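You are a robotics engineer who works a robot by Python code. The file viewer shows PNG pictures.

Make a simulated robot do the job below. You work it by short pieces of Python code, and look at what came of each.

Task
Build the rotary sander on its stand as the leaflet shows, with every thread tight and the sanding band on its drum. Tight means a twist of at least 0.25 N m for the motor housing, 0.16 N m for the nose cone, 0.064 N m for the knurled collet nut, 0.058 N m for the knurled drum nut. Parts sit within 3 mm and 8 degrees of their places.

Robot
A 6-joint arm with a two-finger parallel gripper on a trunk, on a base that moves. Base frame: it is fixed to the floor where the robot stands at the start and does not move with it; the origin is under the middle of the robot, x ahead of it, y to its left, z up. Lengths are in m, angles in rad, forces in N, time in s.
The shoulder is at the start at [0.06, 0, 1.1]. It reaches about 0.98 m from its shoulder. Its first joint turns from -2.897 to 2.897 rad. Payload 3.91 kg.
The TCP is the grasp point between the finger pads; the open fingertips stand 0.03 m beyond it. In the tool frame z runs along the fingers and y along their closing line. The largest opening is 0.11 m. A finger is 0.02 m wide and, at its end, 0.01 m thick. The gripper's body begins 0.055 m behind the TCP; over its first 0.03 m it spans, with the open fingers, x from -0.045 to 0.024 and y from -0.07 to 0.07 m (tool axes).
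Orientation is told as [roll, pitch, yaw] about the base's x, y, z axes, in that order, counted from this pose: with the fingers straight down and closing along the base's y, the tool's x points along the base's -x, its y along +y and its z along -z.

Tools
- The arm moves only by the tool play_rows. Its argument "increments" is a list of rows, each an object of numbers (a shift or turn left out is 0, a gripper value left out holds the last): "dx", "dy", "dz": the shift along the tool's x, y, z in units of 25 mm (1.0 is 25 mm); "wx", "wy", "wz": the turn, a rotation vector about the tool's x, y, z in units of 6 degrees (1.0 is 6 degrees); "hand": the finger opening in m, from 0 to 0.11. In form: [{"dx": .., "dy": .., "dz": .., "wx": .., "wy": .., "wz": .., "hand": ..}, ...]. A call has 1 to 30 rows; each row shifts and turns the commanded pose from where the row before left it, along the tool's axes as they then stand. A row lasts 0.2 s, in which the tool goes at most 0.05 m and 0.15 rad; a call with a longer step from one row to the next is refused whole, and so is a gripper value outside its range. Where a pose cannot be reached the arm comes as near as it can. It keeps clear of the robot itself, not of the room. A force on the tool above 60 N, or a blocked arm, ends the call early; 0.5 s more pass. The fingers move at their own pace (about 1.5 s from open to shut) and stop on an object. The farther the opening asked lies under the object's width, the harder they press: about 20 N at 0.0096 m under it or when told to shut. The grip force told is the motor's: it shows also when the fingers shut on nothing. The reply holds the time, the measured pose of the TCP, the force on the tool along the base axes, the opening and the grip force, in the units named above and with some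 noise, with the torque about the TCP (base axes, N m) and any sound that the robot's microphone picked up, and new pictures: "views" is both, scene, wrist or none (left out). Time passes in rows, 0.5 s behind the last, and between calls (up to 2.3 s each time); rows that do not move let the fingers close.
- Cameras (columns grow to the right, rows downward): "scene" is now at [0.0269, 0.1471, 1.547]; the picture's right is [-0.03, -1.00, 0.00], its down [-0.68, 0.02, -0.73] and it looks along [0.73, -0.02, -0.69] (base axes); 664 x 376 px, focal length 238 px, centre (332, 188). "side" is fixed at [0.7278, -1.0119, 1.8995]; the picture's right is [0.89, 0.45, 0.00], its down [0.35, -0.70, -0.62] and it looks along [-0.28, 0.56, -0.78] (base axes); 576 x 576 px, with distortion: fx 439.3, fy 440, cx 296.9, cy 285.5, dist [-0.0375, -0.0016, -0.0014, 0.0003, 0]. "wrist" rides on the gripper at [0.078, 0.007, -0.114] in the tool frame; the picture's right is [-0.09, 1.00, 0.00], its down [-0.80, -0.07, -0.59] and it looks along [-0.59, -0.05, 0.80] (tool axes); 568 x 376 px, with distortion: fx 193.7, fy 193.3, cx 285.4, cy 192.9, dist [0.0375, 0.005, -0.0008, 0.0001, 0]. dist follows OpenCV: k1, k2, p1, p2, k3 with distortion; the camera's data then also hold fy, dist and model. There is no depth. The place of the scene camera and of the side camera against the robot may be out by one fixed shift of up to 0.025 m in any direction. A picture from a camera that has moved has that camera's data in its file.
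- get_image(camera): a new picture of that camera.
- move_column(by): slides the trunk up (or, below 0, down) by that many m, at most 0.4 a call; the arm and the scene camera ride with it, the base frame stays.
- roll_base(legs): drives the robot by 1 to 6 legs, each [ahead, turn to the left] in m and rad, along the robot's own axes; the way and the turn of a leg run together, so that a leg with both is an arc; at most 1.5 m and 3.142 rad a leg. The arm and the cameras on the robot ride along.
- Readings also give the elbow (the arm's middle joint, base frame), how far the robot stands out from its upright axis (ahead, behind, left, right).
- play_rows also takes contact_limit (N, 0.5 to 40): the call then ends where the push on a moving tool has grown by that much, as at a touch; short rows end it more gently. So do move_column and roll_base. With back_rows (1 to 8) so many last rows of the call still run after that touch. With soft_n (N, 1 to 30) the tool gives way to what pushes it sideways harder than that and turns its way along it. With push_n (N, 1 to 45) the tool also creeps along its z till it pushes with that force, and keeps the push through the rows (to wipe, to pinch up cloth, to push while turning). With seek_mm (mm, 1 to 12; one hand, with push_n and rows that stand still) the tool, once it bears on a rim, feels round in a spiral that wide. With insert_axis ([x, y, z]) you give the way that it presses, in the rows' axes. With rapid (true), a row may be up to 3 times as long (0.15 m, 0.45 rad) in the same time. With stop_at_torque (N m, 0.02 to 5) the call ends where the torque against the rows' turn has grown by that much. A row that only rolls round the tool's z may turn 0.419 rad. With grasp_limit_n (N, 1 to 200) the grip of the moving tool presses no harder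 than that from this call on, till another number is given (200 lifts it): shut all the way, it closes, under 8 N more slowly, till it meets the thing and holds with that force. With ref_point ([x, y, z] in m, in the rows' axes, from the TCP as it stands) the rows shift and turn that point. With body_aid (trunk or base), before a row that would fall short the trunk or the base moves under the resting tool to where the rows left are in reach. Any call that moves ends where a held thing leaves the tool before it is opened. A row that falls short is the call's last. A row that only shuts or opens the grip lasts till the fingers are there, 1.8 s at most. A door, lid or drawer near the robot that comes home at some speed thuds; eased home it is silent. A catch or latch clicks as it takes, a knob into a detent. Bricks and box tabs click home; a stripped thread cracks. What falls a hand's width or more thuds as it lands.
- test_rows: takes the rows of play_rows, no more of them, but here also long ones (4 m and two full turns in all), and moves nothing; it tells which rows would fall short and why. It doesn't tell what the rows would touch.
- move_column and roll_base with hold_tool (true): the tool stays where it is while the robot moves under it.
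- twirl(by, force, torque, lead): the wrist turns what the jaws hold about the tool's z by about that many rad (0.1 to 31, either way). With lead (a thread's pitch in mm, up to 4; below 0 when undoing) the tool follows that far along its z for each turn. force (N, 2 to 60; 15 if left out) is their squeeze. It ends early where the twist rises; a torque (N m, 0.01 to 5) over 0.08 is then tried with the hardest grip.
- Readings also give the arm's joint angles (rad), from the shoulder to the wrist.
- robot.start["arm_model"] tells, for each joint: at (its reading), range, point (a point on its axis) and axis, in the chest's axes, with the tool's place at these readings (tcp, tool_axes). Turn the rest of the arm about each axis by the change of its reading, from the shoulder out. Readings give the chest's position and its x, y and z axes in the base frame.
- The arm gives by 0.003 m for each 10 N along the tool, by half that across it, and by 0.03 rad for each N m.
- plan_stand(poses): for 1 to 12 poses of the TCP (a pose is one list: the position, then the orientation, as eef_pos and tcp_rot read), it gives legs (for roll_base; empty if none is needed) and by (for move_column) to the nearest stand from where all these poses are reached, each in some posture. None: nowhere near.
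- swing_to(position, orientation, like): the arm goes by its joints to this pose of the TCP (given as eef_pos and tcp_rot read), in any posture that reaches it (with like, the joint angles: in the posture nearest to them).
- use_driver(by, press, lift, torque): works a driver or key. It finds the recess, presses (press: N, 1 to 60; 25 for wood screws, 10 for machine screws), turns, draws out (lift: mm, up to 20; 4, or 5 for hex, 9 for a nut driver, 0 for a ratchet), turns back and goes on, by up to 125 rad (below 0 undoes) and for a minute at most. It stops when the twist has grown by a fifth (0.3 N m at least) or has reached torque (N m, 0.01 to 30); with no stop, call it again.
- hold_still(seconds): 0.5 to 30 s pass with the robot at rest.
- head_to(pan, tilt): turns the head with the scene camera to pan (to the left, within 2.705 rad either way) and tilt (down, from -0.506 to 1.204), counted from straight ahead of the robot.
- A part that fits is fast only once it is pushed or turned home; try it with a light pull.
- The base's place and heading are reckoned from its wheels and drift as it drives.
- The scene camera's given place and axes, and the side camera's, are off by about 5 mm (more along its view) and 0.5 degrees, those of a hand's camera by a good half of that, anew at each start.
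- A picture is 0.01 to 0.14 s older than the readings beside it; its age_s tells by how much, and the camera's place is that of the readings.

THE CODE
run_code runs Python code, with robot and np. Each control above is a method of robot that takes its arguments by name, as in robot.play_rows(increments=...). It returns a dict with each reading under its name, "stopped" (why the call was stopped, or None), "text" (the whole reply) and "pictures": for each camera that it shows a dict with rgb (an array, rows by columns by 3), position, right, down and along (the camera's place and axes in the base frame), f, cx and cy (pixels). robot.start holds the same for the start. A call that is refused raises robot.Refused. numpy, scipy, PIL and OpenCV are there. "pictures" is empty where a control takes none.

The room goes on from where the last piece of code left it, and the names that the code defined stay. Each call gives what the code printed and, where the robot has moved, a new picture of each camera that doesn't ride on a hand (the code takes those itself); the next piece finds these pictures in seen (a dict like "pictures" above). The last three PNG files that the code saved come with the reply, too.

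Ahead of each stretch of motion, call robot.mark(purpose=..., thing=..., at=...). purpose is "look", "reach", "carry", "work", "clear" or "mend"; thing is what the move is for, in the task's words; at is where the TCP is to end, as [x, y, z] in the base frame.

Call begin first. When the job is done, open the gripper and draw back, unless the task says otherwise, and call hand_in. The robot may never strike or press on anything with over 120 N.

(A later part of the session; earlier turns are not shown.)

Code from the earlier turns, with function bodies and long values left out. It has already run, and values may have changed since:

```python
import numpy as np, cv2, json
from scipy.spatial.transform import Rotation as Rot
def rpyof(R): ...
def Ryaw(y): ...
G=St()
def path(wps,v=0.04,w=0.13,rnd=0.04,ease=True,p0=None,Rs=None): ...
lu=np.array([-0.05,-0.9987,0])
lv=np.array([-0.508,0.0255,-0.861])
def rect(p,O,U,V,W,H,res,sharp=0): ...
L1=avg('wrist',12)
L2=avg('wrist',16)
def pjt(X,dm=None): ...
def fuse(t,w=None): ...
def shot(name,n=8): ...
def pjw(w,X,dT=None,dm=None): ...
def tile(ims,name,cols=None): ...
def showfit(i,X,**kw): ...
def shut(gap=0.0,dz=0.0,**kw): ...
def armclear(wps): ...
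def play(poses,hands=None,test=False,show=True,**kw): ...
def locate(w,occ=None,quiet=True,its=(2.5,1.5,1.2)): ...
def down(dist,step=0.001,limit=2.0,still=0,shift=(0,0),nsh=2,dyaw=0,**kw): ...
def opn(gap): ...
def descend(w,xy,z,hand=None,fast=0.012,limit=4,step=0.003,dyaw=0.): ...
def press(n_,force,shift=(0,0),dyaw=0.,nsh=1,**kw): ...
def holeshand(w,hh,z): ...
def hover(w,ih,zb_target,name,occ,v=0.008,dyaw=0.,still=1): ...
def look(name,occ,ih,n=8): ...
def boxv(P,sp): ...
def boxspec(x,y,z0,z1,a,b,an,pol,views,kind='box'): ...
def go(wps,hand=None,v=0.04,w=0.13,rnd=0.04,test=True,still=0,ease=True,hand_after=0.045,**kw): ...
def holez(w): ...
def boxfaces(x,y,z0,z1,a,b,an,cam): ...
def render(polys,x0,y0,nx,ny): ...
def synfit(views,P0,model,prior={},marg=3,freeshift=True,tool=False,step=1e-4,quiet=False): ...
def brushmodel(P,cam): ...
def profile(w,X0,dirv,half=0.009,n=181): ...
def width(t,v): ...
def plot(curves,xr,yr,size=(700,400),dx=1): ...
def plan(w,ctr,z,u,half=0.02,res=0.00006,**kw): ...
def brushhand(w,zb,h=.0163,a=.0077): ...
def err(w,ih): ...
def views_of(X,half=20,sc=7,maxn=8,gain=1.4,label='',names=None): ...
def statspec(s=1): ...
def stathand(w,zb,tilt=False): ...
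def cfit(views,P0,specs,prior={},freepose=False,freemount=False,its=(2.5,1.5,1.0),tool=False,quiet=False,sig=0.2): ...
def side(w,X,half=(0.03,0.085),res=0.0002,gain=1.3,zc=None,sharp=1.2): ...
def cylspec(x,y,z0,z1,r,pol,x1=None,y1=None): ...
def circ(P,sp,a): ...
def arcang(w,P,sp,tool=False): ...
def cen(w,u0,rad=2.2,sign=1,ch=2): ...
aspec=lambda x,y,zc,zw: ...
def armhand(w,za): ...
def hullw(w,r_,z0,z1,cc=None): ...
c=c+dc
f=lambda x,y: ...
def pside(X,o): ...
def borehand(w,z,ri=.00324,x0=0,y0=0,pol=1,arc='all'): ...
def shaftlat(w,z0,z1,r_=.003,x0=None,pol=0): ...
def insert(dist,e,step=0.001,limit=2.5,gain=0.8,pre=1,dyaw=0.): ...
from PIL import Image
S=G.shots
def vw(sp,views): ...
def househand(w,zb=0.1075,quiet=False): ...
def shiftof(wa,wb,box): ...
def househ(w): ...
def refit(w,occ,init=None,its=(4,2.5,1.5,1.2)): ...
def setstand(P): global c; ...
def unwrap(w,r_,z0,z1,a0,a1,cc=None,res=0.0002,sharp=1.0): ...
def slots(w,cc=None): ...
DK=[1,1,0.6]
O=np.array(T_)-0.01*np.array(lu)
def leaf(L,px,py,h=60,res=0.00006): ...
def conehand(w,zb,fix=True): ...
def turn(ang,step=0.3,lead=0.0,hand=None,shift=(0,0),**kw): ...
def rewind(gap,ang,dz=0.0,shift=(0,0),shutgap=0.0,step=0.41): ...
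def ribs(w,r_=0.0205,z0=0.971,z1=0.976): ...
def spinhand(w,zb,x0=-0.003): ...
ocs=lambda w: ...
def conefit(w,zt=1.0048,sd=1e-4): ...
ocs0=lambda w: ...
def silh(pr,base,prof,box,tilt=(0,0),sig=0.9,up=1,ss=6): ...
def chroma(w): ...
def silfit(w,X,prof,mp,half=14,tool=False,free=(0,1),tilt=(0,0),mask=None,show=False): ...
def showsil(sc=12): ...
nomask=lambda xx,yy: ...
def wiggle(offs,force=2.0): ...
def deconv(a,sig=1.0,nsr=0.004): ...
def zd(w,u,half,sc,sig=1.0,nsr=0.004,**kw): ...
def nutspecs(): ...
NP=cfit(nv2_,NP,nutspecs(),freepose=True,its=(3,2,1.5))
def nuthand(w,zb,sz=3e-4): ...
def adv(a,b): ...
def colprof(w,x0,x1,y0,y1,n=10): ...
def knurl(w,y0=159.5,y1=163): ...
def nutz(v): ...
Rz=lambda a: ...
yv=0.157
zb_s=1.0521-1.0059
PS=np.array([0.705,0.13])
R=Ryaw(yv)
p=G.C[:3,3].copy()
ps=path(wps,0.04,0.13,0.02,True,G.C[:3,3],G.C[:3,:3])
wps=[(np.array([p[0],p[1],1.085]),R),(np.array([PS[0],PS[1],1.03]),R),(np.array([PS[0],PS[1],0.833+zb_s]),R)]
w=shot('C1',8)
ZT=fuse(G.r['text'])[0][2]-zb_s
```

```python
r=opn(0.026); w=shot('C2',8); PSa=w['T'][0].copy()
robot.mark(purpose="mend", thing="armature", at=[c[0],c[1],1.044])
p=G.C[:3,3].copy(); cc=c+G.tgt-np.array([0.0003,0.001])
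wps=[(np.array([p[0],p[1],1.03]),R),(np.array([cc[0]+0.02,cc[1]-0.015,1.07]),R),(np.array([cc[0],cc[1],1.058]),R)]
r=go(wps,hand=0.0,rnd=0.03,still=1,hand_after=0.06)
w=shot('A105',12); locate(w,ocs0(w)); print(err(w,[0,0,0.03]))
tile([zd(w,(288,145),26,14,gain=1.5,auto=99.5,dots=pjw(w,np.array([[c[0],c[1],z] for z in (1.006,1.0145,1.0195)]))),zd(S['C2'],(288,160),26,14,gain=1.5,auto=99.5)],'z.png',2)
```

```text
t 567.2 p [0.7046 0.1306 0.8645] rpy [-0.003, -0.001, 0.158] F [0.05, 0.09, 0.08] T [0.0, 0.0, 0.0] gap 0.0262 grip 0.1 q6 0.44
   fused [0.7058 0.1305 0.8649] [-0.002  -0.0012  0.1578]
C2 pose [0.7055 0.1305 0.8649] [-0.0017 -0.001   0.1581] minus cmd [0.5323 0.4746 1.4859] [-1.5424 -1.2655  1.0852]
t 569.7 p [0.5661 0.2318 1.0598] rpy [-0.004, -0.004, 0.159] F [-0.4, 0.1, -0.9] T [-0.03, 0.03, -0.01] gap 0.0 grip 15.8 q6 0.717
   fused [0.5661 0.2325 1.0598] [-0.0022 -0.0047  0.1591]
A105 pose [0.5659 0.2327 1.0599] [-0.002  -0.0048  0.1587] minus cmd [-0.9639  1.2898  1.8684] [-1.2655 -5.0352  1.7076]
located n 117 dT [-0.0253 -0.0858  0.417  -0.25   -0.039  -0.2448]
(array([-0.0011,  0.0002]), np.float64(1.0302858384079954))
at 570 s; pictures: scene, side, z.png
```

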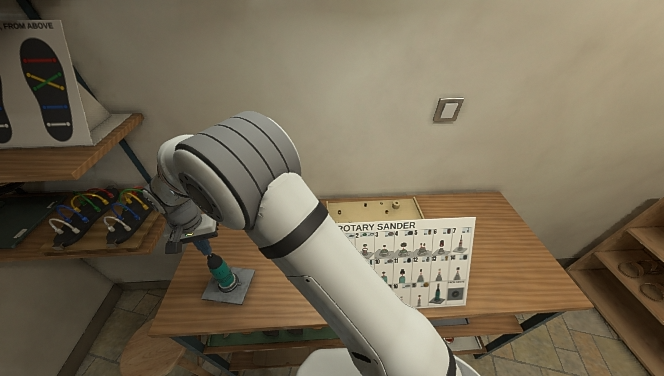

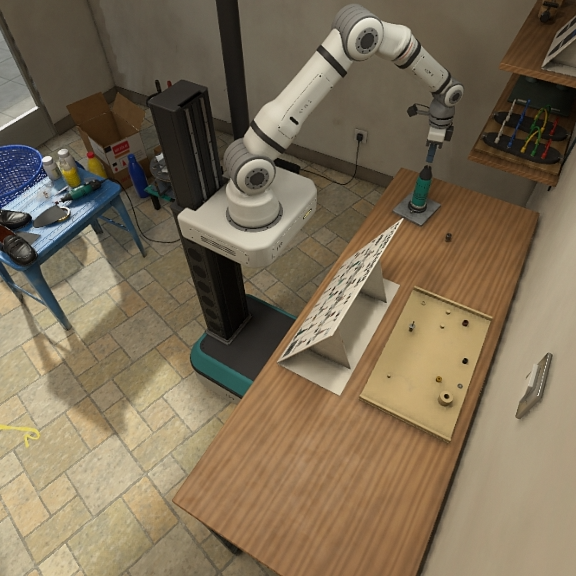

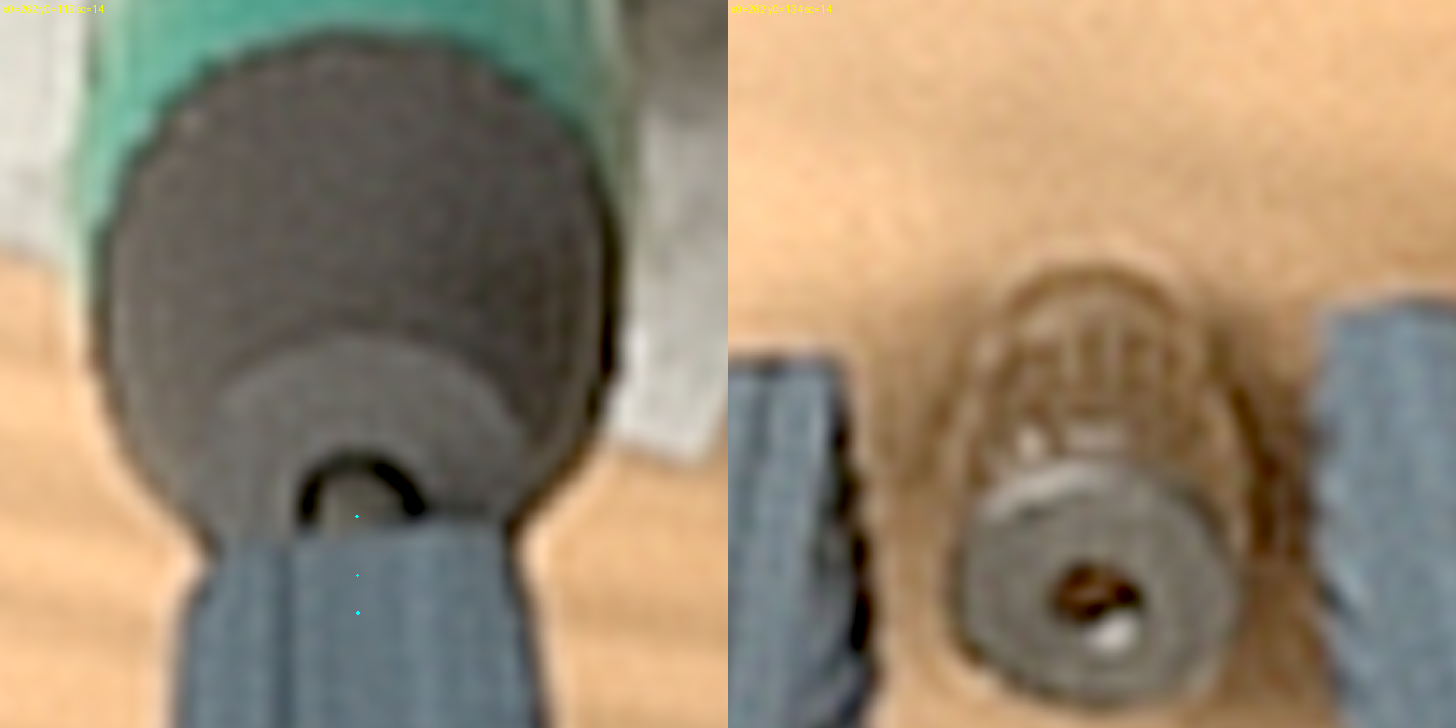

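```python
sh=(G.C[:3,:3]@np.array([0,0.0035,0]))[:2]+np.array([0.0005,0])
r=down(0.020,step=0.0012,limit=3,shift=sh,nsh=3)
z1=fuse(G.r['text'])[0][2]; print('tip z',z1-0.03)
if r['stopped']:
    r=press(7,15); print('sank',(z1-fuse(G.r['text'])[0][2])*1e3)
```

```text
t 573.2 p [0.5654 0.2347 1.0451] rpy [-0.002, -0.002, 0.159] F [0.4, -0.8, 2.2] T [-0.05, -0.01, 0.04] gap 0.0 grip 16.0 q6 0.717
   >> stopped in row 15: the force on the tool changed by as much as was asked; the commanded pose now lies on the row's line, as far along as the tool got
   fused [0.5659 0.2353 1.0448] [-0.0011 -0.0029  0.1596]
tip z 1.0148044550419673
t 574.8 p [0.5656 0.2346 1.0451] rpy [0.0, -0.008, 0.159] F [-0.21, 0.18, 12.78] T [-0.05, 0.04, 0.02] gap 0.0 grip 15.5 q6 0.719
   fused [0.5664 0.2355 1.0454] [ 0.001  -0.0082  0.1592]
sank -0.5897300069097611
at 575 s; pictures: scene, side
```

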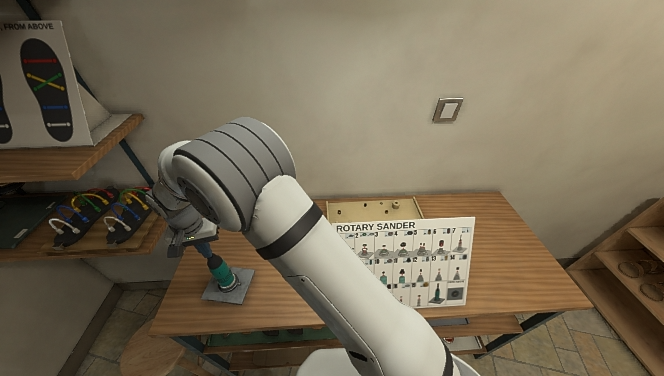

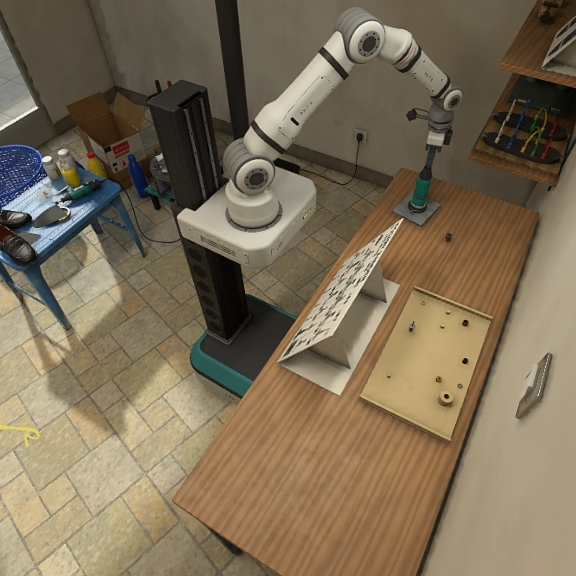

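```python
p=G.C[:3,3].copy(); R=G.C[:3,:3].copy(); Rz=lambda a:Rot.from_euler('z',a).as_matrix()
up_=np.array([c[0]+G.tgt[0]-0.0003,c[1]+G.tgt[1]-0.001,p[2]+0.0075])
r=play([(p+[0,0,0.0075],R)]+[(up_,R@Rz(-0.4*(i+1))) for i in range(8)],[None]+[0.015]*8)
G.C[2,3]=fuse(G.r['text'])[0][2]-0.001
w=shot('A106',8); locate(w,ocs0(w)); print(err(w,[0,0,0.03]))
r=descend(w,c+G.tgt,1.0385,step=0.002,limit=3)
r=shut(); z1=fuse(G.r['text'])[0][2]
r=press(4,7); print('sank',(z1-fuse(G.r['text'])[0][2])*1e3)
if 'heard' not in r['text']:
    r=turn(5.2,step=0.3,push_n=5); print('sank',(z1-fuse(G.r['text'])[0][2])*1e3)
```

```text
Traceback (most recent call last):
  File "code209", line 4, in <module>
    r=play([(p+[0,0,0.0075],R)]+[(up_,R@Rz(-0.4*(i+1))) for i in range(8)],[None]+[0.015]*8)
  File "code27", line 8, in play
    r=upd(robot.play_rows(increments=rows,**kw),show=show)
          ~~~~~~~~~~~~~~~^^^^^^^^^^^^^^^^^^^^^^
Refused: row 2 steps farther than a row can; nothing moved
at 575 s; pictures: scene, side
```

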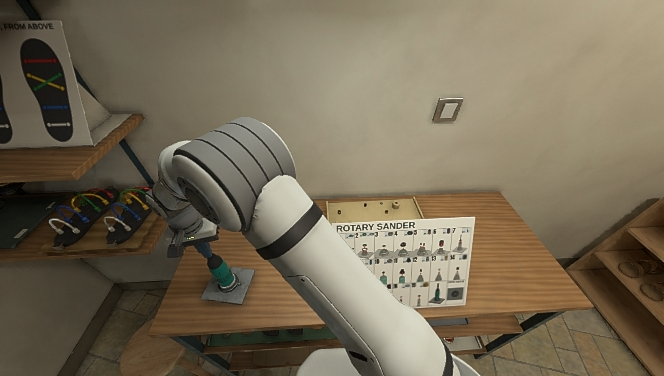

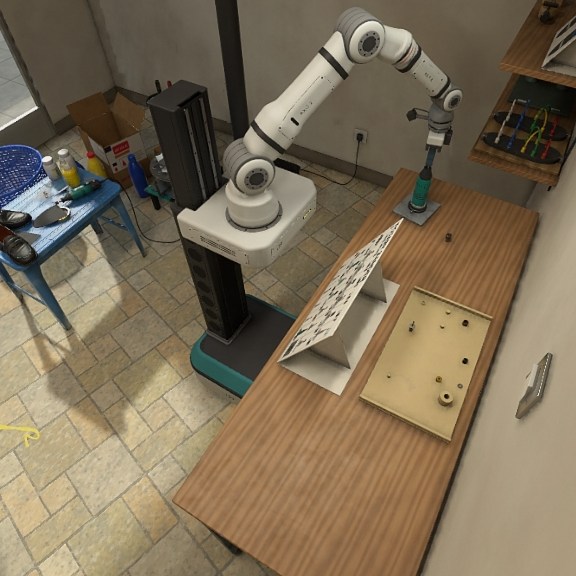

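```python
r=play([(p+[0,0,0.0075],R),(up_,R)]+[(up_,R@Rz(-0.4*(i+1))) for i in range(8)],[None]+[0.015]*9)
G.C[2,3]=fuse(G.r['text'])[0][2]-0.001
w=shot('A106',8); locate(w,ocs0(w)); print(err(w,[0,0,0.03]))
r=descend(w,c+G.tgt,1.0385,step=0.002,limit=3)
r=shut(); z1=fuse(G.r['text'])[0][2]
r=press(4,7); print('sank',(z1-fuse(G.r['text'])[0][2])*1e3)
if 'heard' not in r['text']:
    r=turn(5.2,step=0.3,push_n=5); print('sank',(z1-fuse(G.r['text'])[0][2])*1e3)
```

```text
t 577.3 p [0.5666 0.2316 1.0444] rpy [0.003, 0.0, -2.923] F [-0.5, -0.4, -0.3] T [0.02, -0.02, -0.01] gap 0.0146 grip 0.0 q6 -2.491
   fused [0.567  0.2319 1.0445] [ 0.0017 -0.0003 -2.9231]
A106 pose [0.5668 0.2318 1.0445] [ 0.0023 -0.0004 -2.9235] minus cmd [-0.0617  0.3903  1.0097] [-2.2878 -0.1005  2.6896]
located n 115 dT [-0.1964  0.2247  1.0499  0.3772  0.3331  0.2801]
(array([-0.0006, -0.0004]), np.float64(1.0155382341104273))
t 578.4 p [0.5659 0.2331 1.0381] rpy [0.0, 0.001, -2.93] F [-0.1, -0.7, -0.6] T [0.0, -0.03, -0.01] gap 0.0146 grip 0.1 q6 -2.485
   fused [0.5674 0.2333 1.0378] [ 0.0001  0.0005 -2.9295]
t 579.2 p [0.5658 0.2331 1.038 ] rpy [0.0, 0.001, -2.93] F [-0.03, 0.05, 0.31] T [-0.03, 0.0, 0.02] gap 0.0052 grip 20.2 q6 -2.485
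   fused [0.5674 0.2337 1.0378] [-0.001   0.0005 -2.9303]
t 580.5 p [0.5658 0.2333 1.038 ] rpy [0.0, 0.003, -2.93] F [-0.11, -0.05, 6.51] T [-0.02, -0.04, 0.01] gap 0.0052 grip 20.1 q6 -2.485
   fused [0.5675 0.2336 1.038 ] [-0.0008  0.0025 -2.9295]
sank -0.16178748434358958
t 584.6 p [0.5674 0.2321 1.0354] rpy [-0.002, -0.002, -1.847] F [-1.7, 0.6, 4.9] T [0.04, 0.05, 0.06] gap 0.0051 grip 20.0 q6 2.712
   fused [0.5677 0.2332 1.0349] [-0.0028 -0.0014 -1.8461]
sank 2.8924727098720293
at 585 s; pictures: scene, side
```

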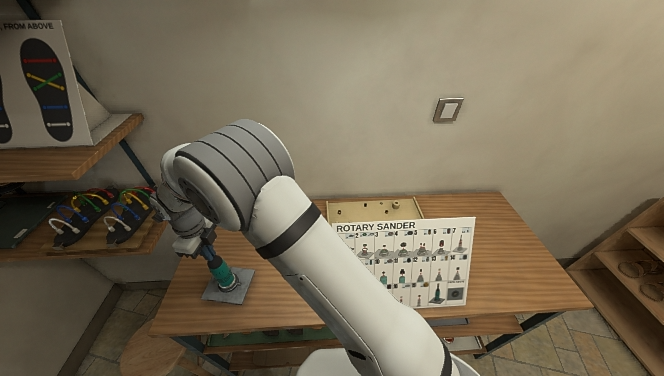

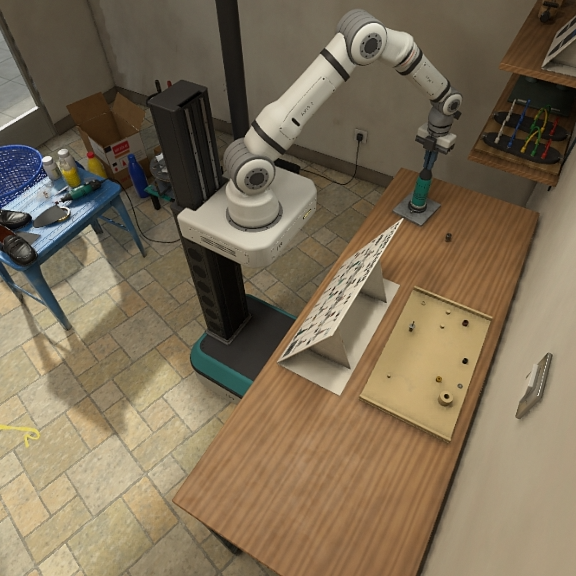

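```python
robot.mark(purpose="mend", thing="spindle", at=[PSa[0],PSa[1],0.865])
p=G.C[:3,3].copy(); R=G.C[:3,:3].copy()
r=play([(p+[0,0,0.002],R),(p+[0,0,0.002],R),(p+[0,0,0.004],R)],[None,0.016,0.016])
G.C[2,3]=fuse(G.r['text'])[0][2]-0.0005
w=shot('A107',12); locate(w,ocs0(w))
tile([zd(w,(288,172),24,14,gain=1.5,auto=99.5,dots=pjw(w,np.array([[c[0]+G.tgt[0],c[1]+G.tgt[1],z] for z in (1.006,1.0155)]))),zd(S['A69'],(288,185),24,14,gain=1.5,auto=99.5,dots=pjw(S['A69'],np.array([[c[0]+G.tgt[0],c[1]+G.tgt[1],z] for z in (1.005,1.0145)])))],'z.png',2)
p=G.C[:3,3].copy(); ynow=rpyof(G.C[:3,:3])[2]; print(ynow, G.r['joint angles'][6])
# where the piece stands
def piecefit(w,z0,sz=3e-4):
    return cfit([w],dict(x=PSa[0],y=PSa[1],zt=z0+0.0291,rt=NP['rt'],ri=0.0022),[('x','y','zt','rt','far',DK),('x','y','zt','ri','all',1)],prior=dict(zt=sz,rt=1e-4,ri=3e-4),its=(3,2,1.5))
PP=piecefit(S['C2'],ZT); tile([showfit(0,[PSa[0],PSa[1],.84],half=20,sc=14,gain=1.8)],'a.png',1)
```

```text
t 585.7 p [0.5666 0.2329 1.0365] rpy [-0.003, -0.002, -1.841] F [-0.7, 0.5, -0.5] T [0.0, -0.02, 0.04] gap 0.0163 grip 0.1 q6 2.705
   fused [0.5676 0.2338 1.0369] [-0.0029 -0.0005 -1.8395]
A107 pose [0.5676 0.2336 1.0367] [-0.0021 -0.0009 -1.8395] minus cmd [0.1621 1.8727 0.3351] [-0.2719  2.2422  3.5417]
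located n 106 dT [ 0.2021 -0.3213  1.5424 -0.4018 -0.241   0.6281]
-1.843 2.705
fit n 31 mad px 0.219 x=705.64(0.22) y=130.18(0.11) zt=848.04(0.30) rt=8.37(0.08) ri=2.28(0.09)
at 586 s; pictures: scene, side, z.png, a.png
```

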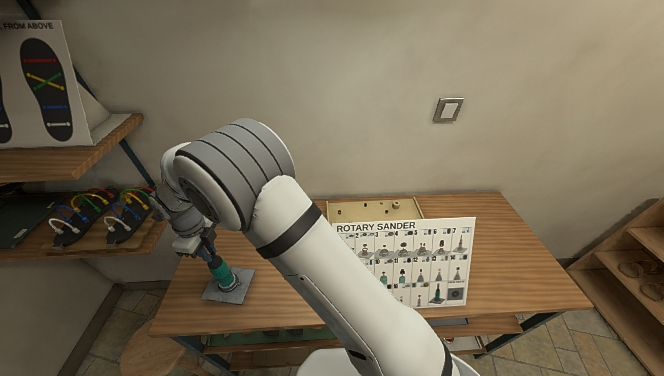

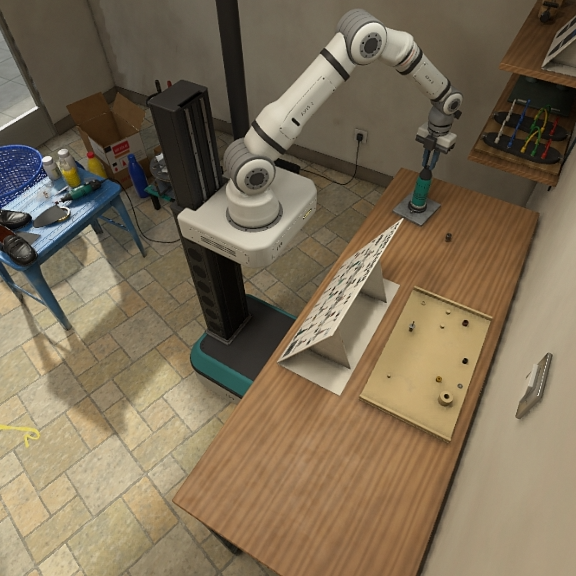

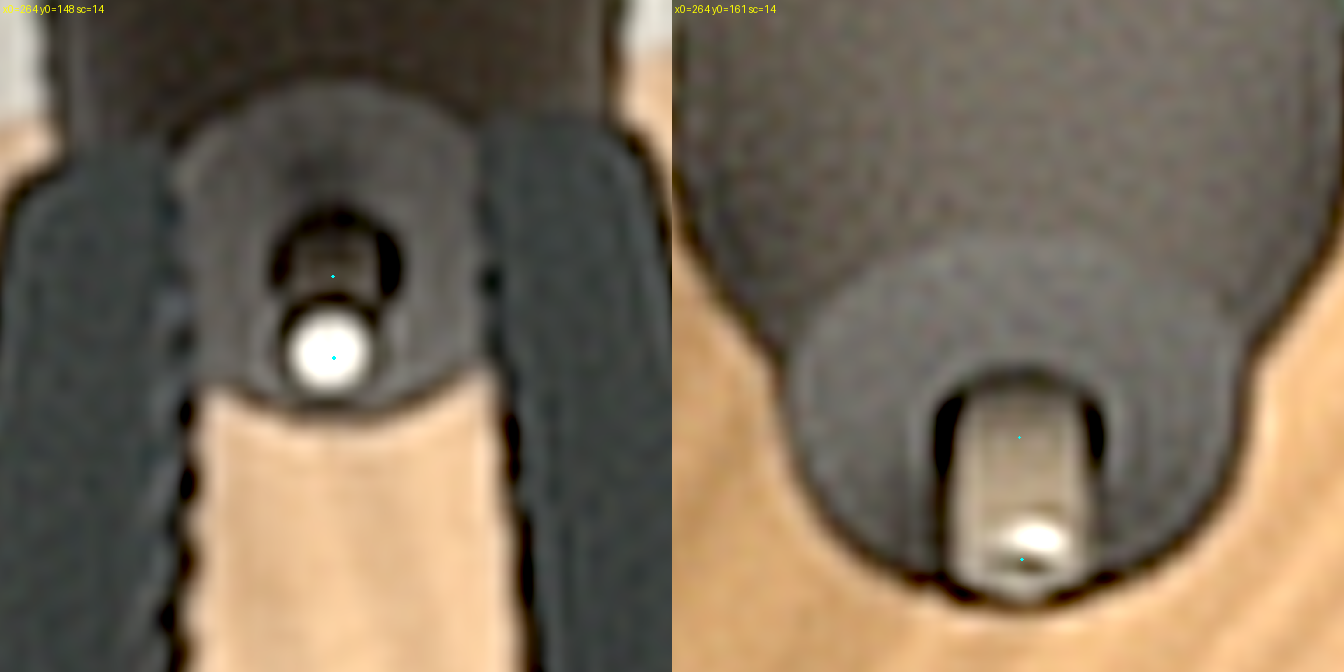

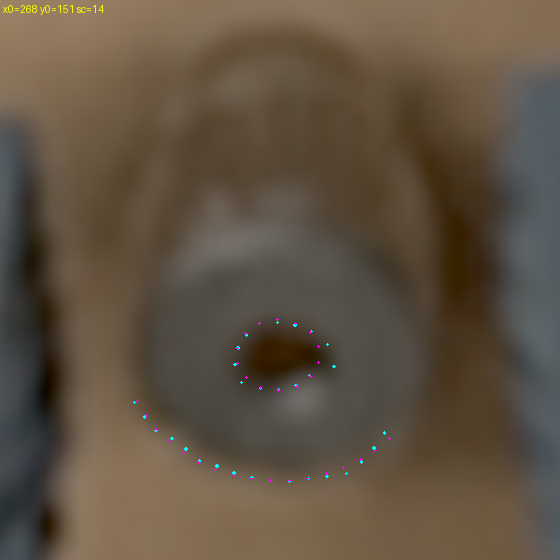

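```python
print(O,lu,lv)
def leafall(L,res=0.00033):
    return Image.fromarray((255*(rect(L,O,np.array(lu),np.array(lv),0.42,0.297,res,1.5)/200.).clip(0,1)**0.6).astype(np.uint8))
leafall(L2).save('lf.png')
w=S['C2']; print(w['T'][0],rpyof(w['T'][1]),w['C'][:3,3] if w['C'] is not None else None); w=S['C1']; print(w['T'][0],rpyof(w['T'][1]),w['C'][:3,3])
for k in ['A100','A101','A102','A103','A104','A105','A106','A107']:
    w=S[k]; print(k,w['T'][0],rpyof(w['T'][1]),w['gap'],w['C'][:3,3])
Image.fromarray(S['A107']['rgb']).resize((1136,752),Image.BICUBIC).save('w.png')
```

```text
[ 0.5935 -0.103   1.097 ] [-0.05   -0.9987  0.    ] [-0.508   0.0255 -0.861 ]
[0.7055 0.1305 0.8649] [-0.0017 -0.001   0.1581] [0.705  0.13   0.8634]
[0.705  0.1304 0.867 ] [-0.0018 -0.0022  0.1576] [0.705  0.13   0.8652]
A100 [0.5695 0.2337 1.0651] [ 0.0063 -0.0081  0.1573] 0.0087 [0.5689 0.2343 1.0661]
A101 [0.5675 0.2336 1.0685] [-0.0007  0.0035  0.1575] 0.0257 [0.5671 0.2324 1.069 ]
A102 [0.5669 0.2327 1.0519] [-0.0005  0.002   0.1583] 0.0159 [0.5667 0.2311 1.0515]
A103 [0.5671 0.2332 1.0573] [-0.0008  0.0023  0.1582] 0.0159 [0.5667 0.2311 1.0566]
A104 [0.5668 0.2323 1.0626] [-0.0011  0.0028  0.1592] 0.0159 [0.5667 0.2311 1.0616]
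A105 [0.5658 0.2326 1.0603] [-0.0023 -0.0048  0.1585] 0.0 [0.5668 0.2314 1.058 ]
A106 [0.5666 0.232  1.0455] [ 0.0018 -0.0006 -2.9232] 0.0146 [0.5668 0.2314 1.0435]
A107 [0.5678 0.2333 1.0383] [-0.0017 -0.0012 -1.8388] 0.0163 [0.5674 0.2318 1.0364]
at 586 s; pictures: lf.png, w.png
```

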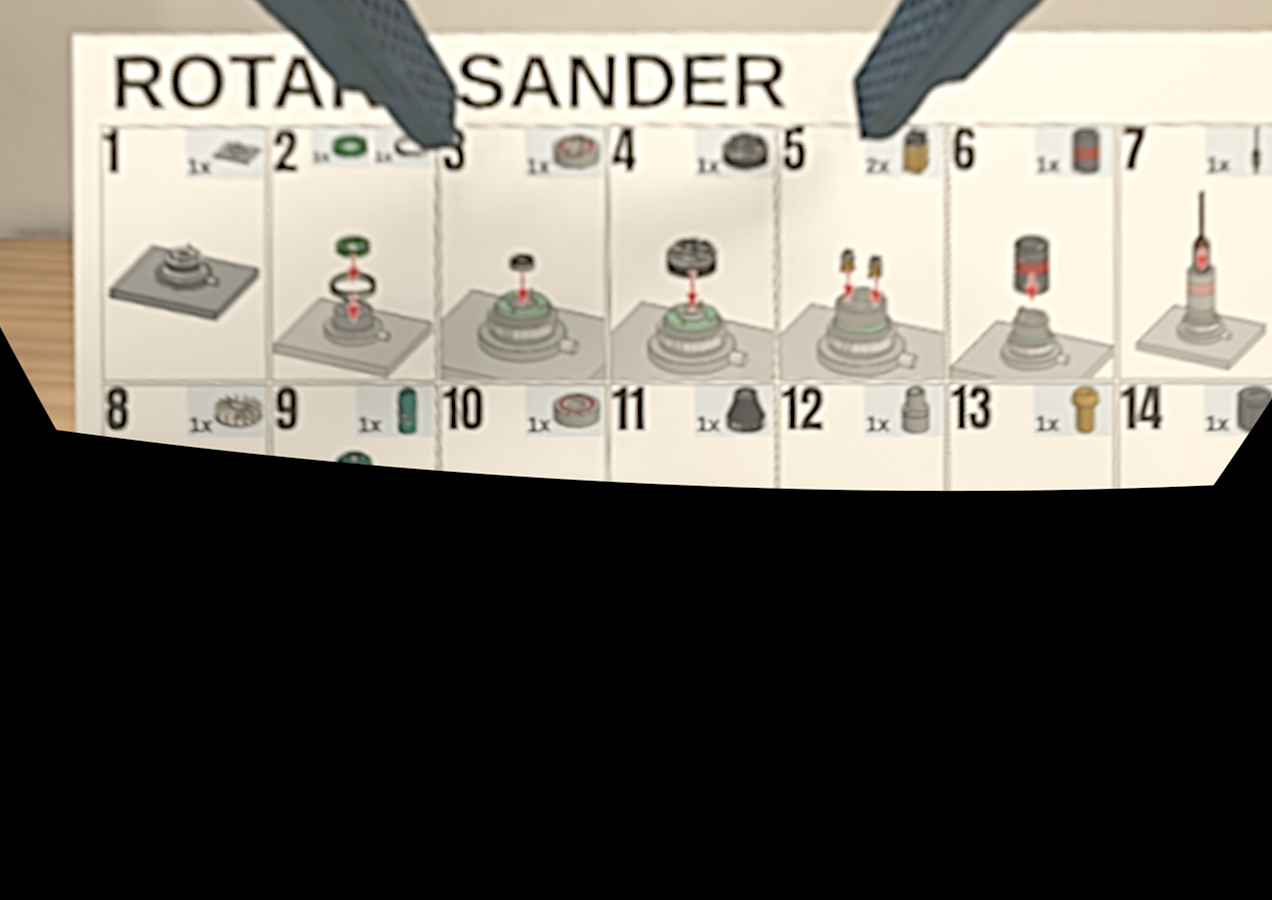

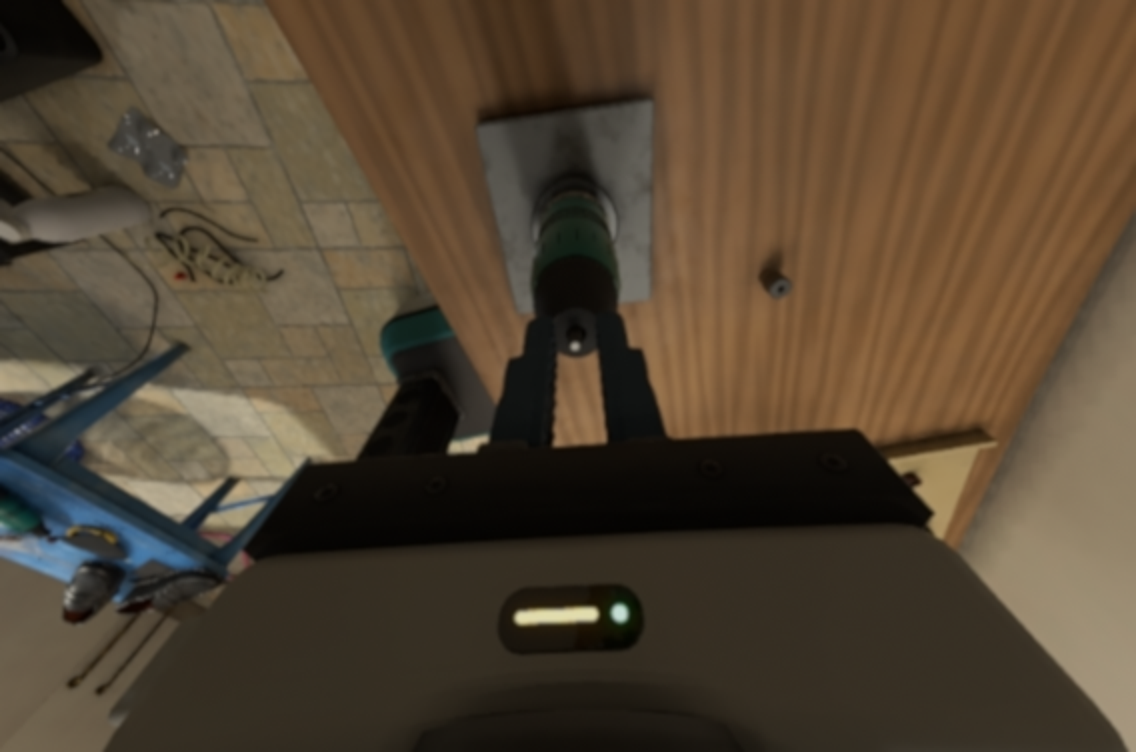

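```python
leafall(L1).save('lf.png')
```

```text
at 586 s; pictures: lf.png
```

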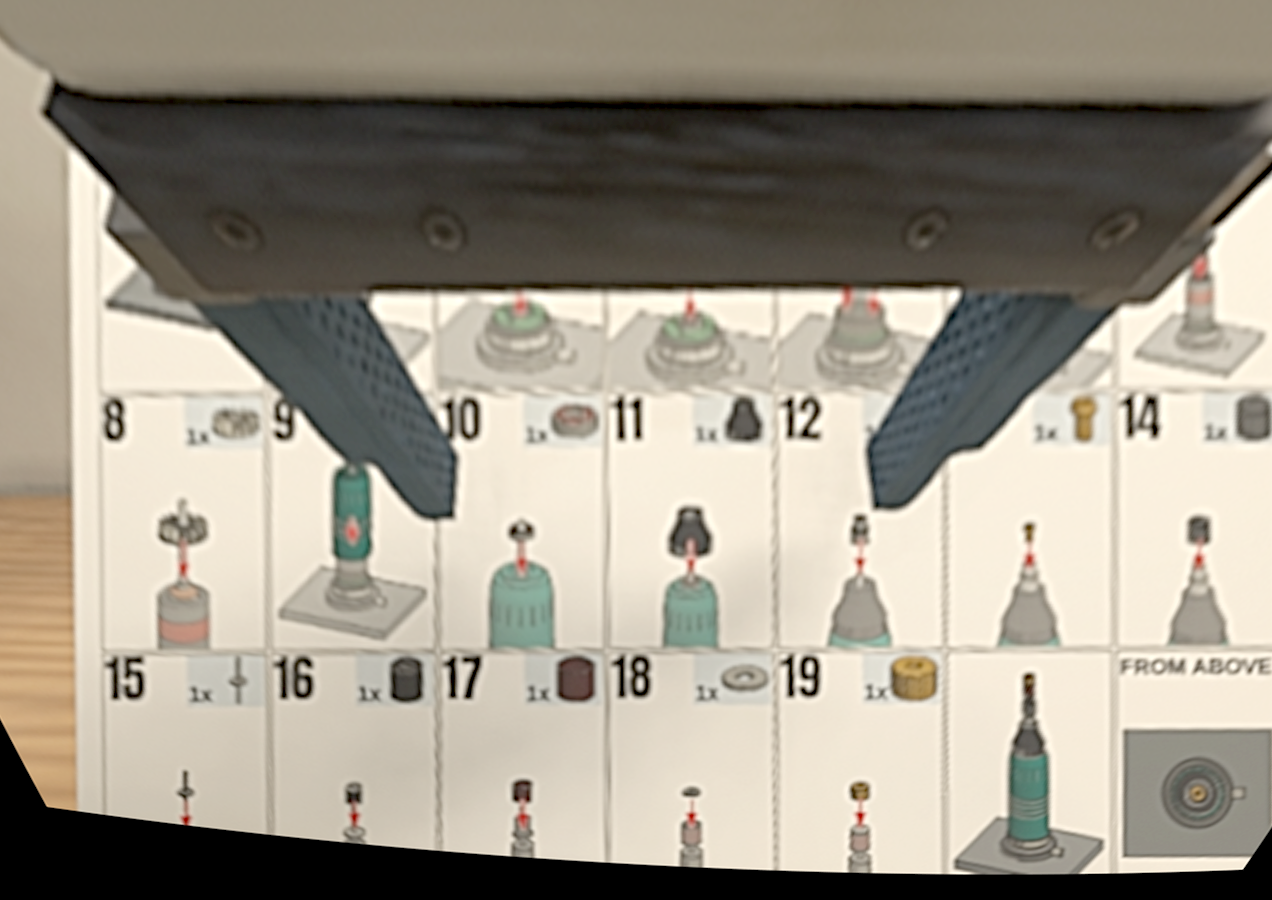

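```python
robot.mark(purpose='mend',thing='spindle with collet and collet nut',at=[0.7056,0.1302,0.865])
p=G.C[:3,3].copy()
r=go([((p[0],p[1],1.068),Ryaw(-1.65)),((0.700,0.134,1.05),Ryaw(-0.55)),((0.7052,0.1300,0.884),Ryaw(0.157))],hand=0.027,still=1,rnd=0.025,hand_after=0.02)
w=shot('C3')
PSa=np.array([PP['x'],PP['y']])
Q=piecefit(w,ZT)
showfit(0,[Q['x'],Q['y'],Q['zt']],half=35,sc=10).save('a.png')
```

```text
t 589.4 p [0.7052 0.1299 0.8859] rpy [-0.003, 0.002, 0.159] F [0.5, 0.0, -0.6] T [-0.02, 0.0, 0.01] gap 0.0272 grip 0.1 q6 0.436
   fused [0.7065 0.1307 0.8853] [-0.0021  0.0026  0.1586]
C3 pose [0.7061 0.131  0.8852] [-0.002   0.003   0.1585] minus cmd [0.937  0.97   1.1749] [-2.4354  2.6363  1.5045]
fit n 29 mad px 0.142 x=706.09(0.20) y=131.09(0.12) zt=848.08(0.30) rt=8.45(0.09) ri=2.27(0.11)
at 589 s; pictures: scene, side, a.png
```

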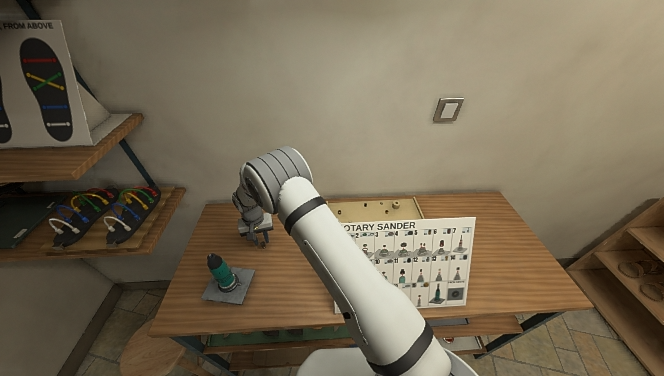

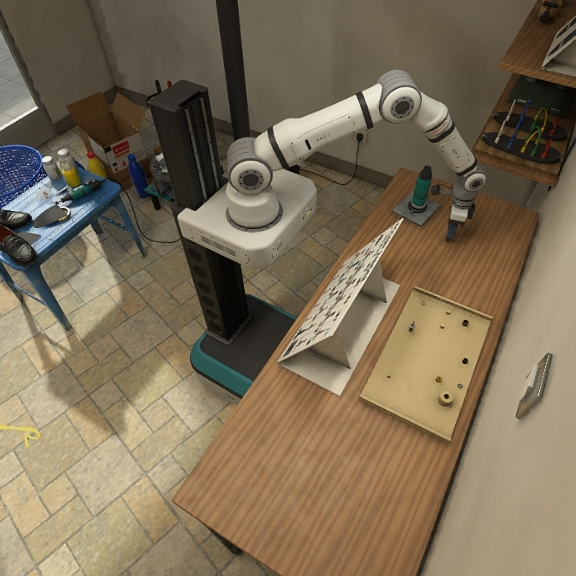

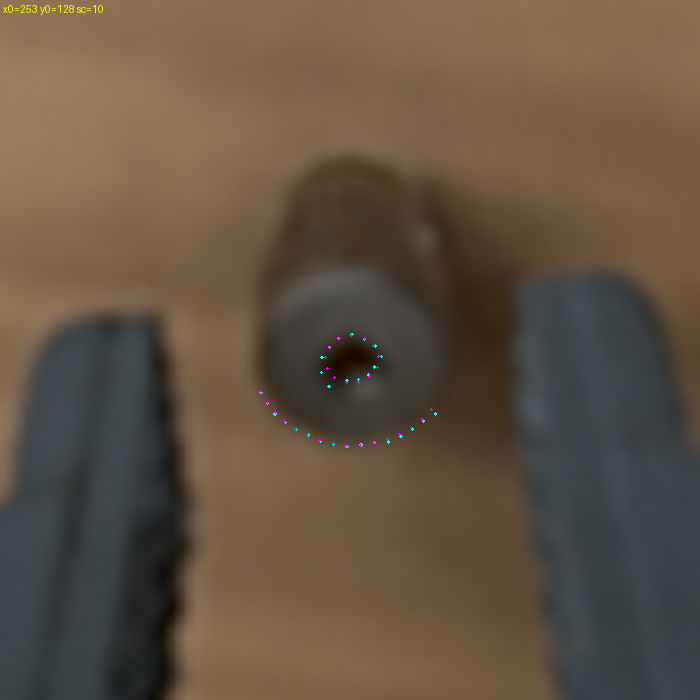

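```python
r=descend(w,(Q['x']-0.0002,Q['y']-0.0002),0.865,step=0.004)
r=shut()
w=shot('C4')
Q2=cfit([w],dict(x=0.,y=0.,zt=w['T'][0][2]-0.848,rt=NP['rt'],ri=0.0022),[('x','y','zt','rt','far',DK),('x','y','zt','ri','all',1)],prior=dict(zt=3e-4,rt=1e-4,ri=3e-4),tool=True,its=(3,2,1.5))
showfit(0,[Q2['x'],Q2['y'],Q2['zt']],half=35,sc=10).save('a.png')
```

```text
t 591.1 p [0.7035 0.132  0.8653] rpy [-0.001, 0.002, 0.157] F [-0.6, 0.0, -0.8] T [-0.04, 0.02, -0.01] gap 0.0272 grip 0.1 q6 0.44
   fused [0.7049 0.1312 0.8649] [-0.0017  0.0037  0.156 ]
t 591.9 p [0.7035 0.1322 0.865 ] rpy [-0.003, 0.002, 0.157] F [0.01, 0.0, 0.02] T [0.04, -0.03, -0.01] gap 0.0159 grip 20.2 q6 0.44
   fused [0.7053 0.1316 0.8651] [-0.002   0.0026  0.156 ]
C4 pose [0.705  0.1316 0.8649] [-0.0021  0.0025  0.1559] minus cmd [0.0767 1.7159 1.0372] [-2.4724  2.1873 -1.1257]
fit n 28 mad px 0.17 x=-1.28(0.22) y=0.11(0.11) zt=16.85(0.30) rt=8.41(0.09) ri=2.20(0.09)
at 592 s; pictures: scene, side, a.png
```

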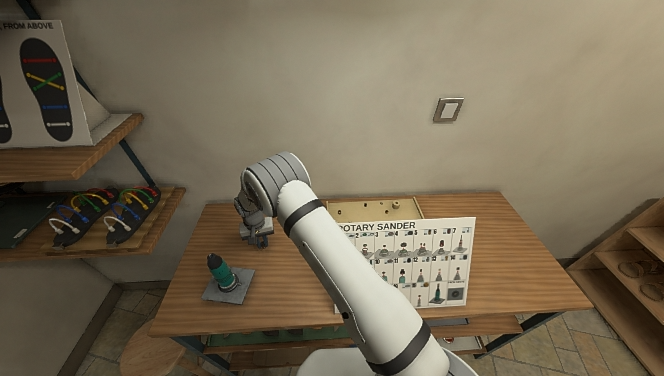

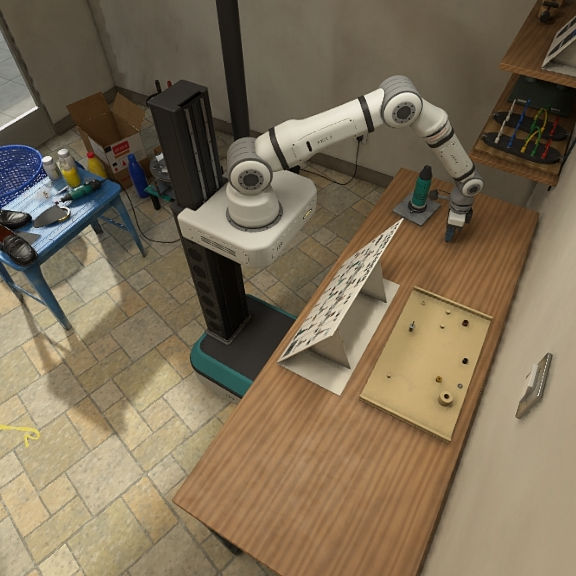

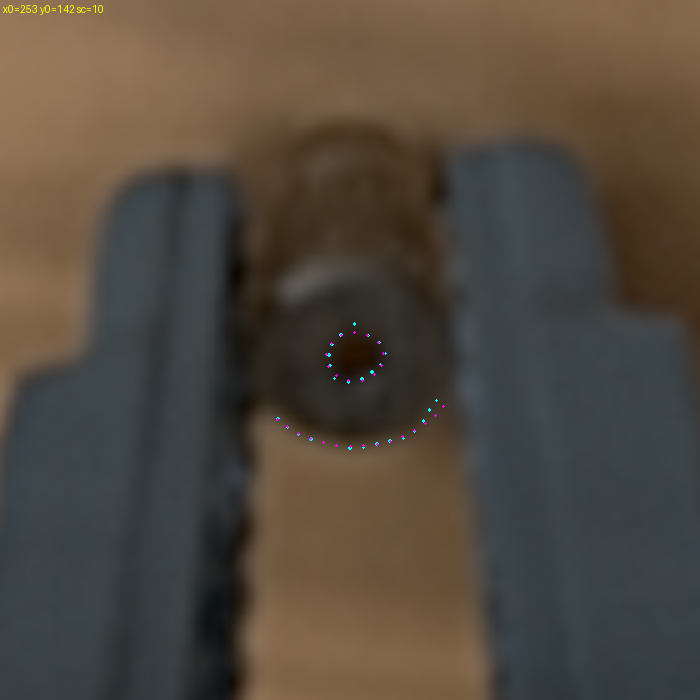

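```python
ih=np.array([Q2['x'],Q2['y'],0.046])
tg=c+G.tgt-(Ryaw(0.157)@ih)[:2]
robot.mark(purpose='carry',thing='spindle with collet and collet nut',at=[tg[0],tg[1],1.052])
p=G.C[:3,3].copy()
r=go([((p[0]-0.005,p[1]+0.004,1.075),Ryaw(0.157)),((tg[0]-0.0003,tg[1]-0.001,1.08),Ryaw(0.157)),((tg[0]-0.0003,tg[1]-0.001,1.066),Ryaw(0.157))],still=1,rnd=0.04)
w=shot('A108'); locate(w,ocs0(w))
Q3=cfit([w],dict(x=Q2['x'],y=Q2['y'],zt=Q2['zt'],rt=NP['rt'],ri=0.0022),[('x','y','zt','rt','far',DK),('x','y','zt','ri','all',1)],prior=dict(zt=3e-4,rt=1e-4,ri=3e-4),tool=True,its=(3,2,1.5))
print('err',err(w,ih))
Qc=conefit(w); print((np.array([Qc['x'],Qc['y']])-c)*1e3)
zd(w,pjt(ih)[0],35,12,auto=99.5).save('a.png')
```

```text
t 594.7 p [0.5653 0.2328 1.0676] rpy [-0.003, 0.002, 0.157] F [-0.3, -0.7, 0.2] T [-0.01, 0.0, 0.01] gap 0.0159 grip 20.0 q6 0.716
   fused [0.5655 0.2339 1.0674] [-0.0014  0.002   0.1563]
A108 pose [0.5653 0.2337 1.0672] [-0.0016  0.0019  0.1562] minus cmd [-0.264   2.6524  1.2259] [-1.859   1.6369 -0.8137]
located n 118 dT [-0.5265 -0.3263  0.4131 -0.6658  0.7808 -0.1685]
fit n 26 mad px 0.116 x=-1.30(0.22) y=0.09(0.12) zt=16.87(0.30) rt=8.36(0.08) ri=2.15(0.11)
err (array([-0.0012,  0.0012]), np.float64(1.0216355176782197))
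fit n 29 mad px 0.241 x=566.54(0.15) y=233.00(0.16) zt=1004.80(0.10) r0=20.41(0.10)
[-0.3899  0.7085]
at 595 s; pictures: scene, side, a.png
```

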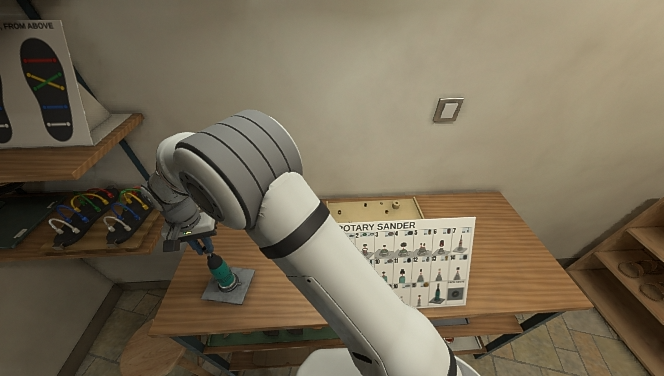

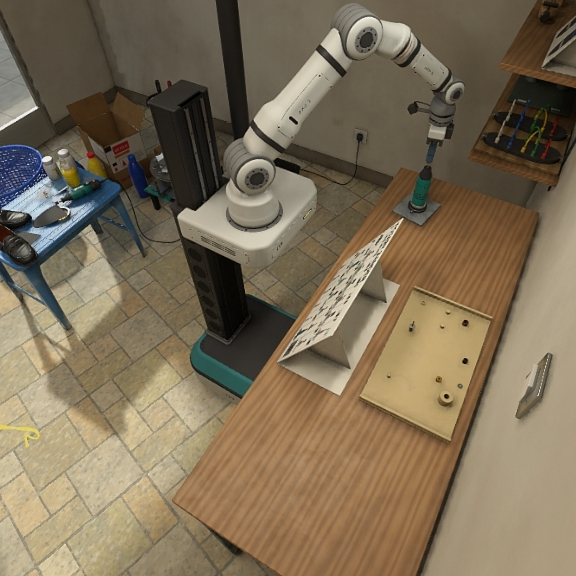

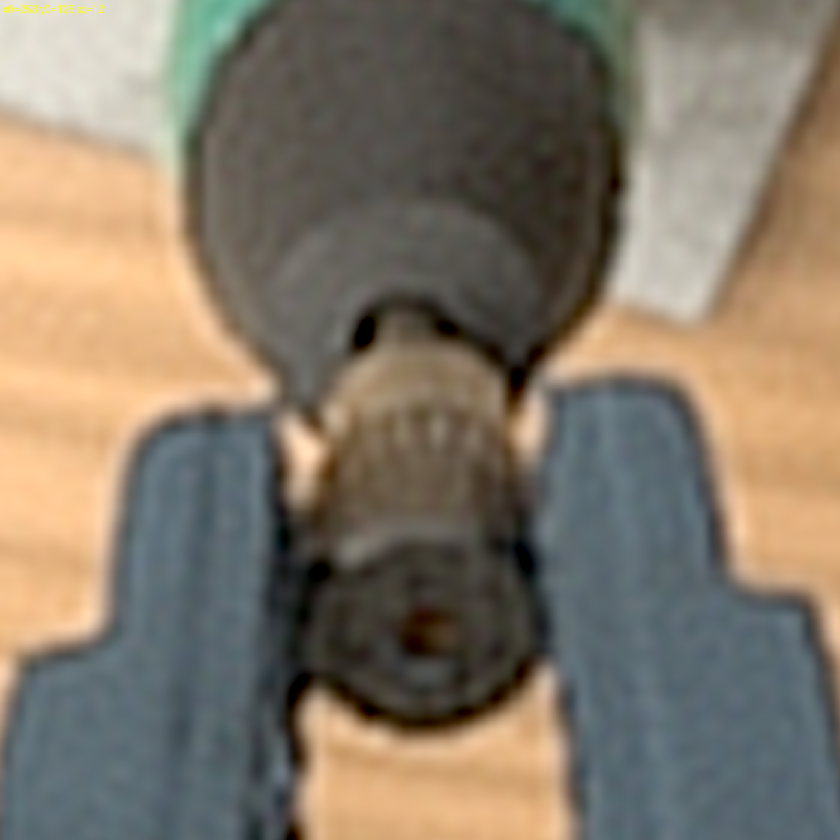

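```python
r=insert(0.016,(-0.0009,0.0009),step=0.0012,limit=2.5,gain=1.0)
w=shot('A109'); locate(w,ocs0(w)); print('err',err(w,ih))
Qc=conefit(w); print((np.array([Qc['x'],Qc['y']])-c)*1e3)
zd(w,pjt(ih)[0],35,12,auto=99.5).save('a.png')
```

```text
t 597.9 p [0.5663 0.2327 1.0507] rpy [-0.003, 0.002, 0.157] F [1.4, -0.1, -0.2] T [0.02, 0.0, 0.02] gap 0.0159 grip 20.7 q6 0.712
   fused [0.567  0.2327 1.0511] [-0.0018  0.0026  0.1563]
A109 pose [0.5669 0.2326 1.0511] [-0.0018  0.0024  0.1563] minus cmd [0.3982 2.4238 1.1271] [-2.1094  2.0582 -0.7032]
located n 117 dT [-0.5592 -0.5873  0.5333 -1.0625  0.7953 -0.3998]
err (array([ 0.0003, -0.0002]), np.float64(1.0056563398310732))
fit n 31 mad px 0.3 x=566.43(0.15) y=232.84(0.13) zt=1004.80(0.10) r0=20.45(0.10)
[-0.5025  0.5503]
at 598 s; pictures: scene, side, a.png
```

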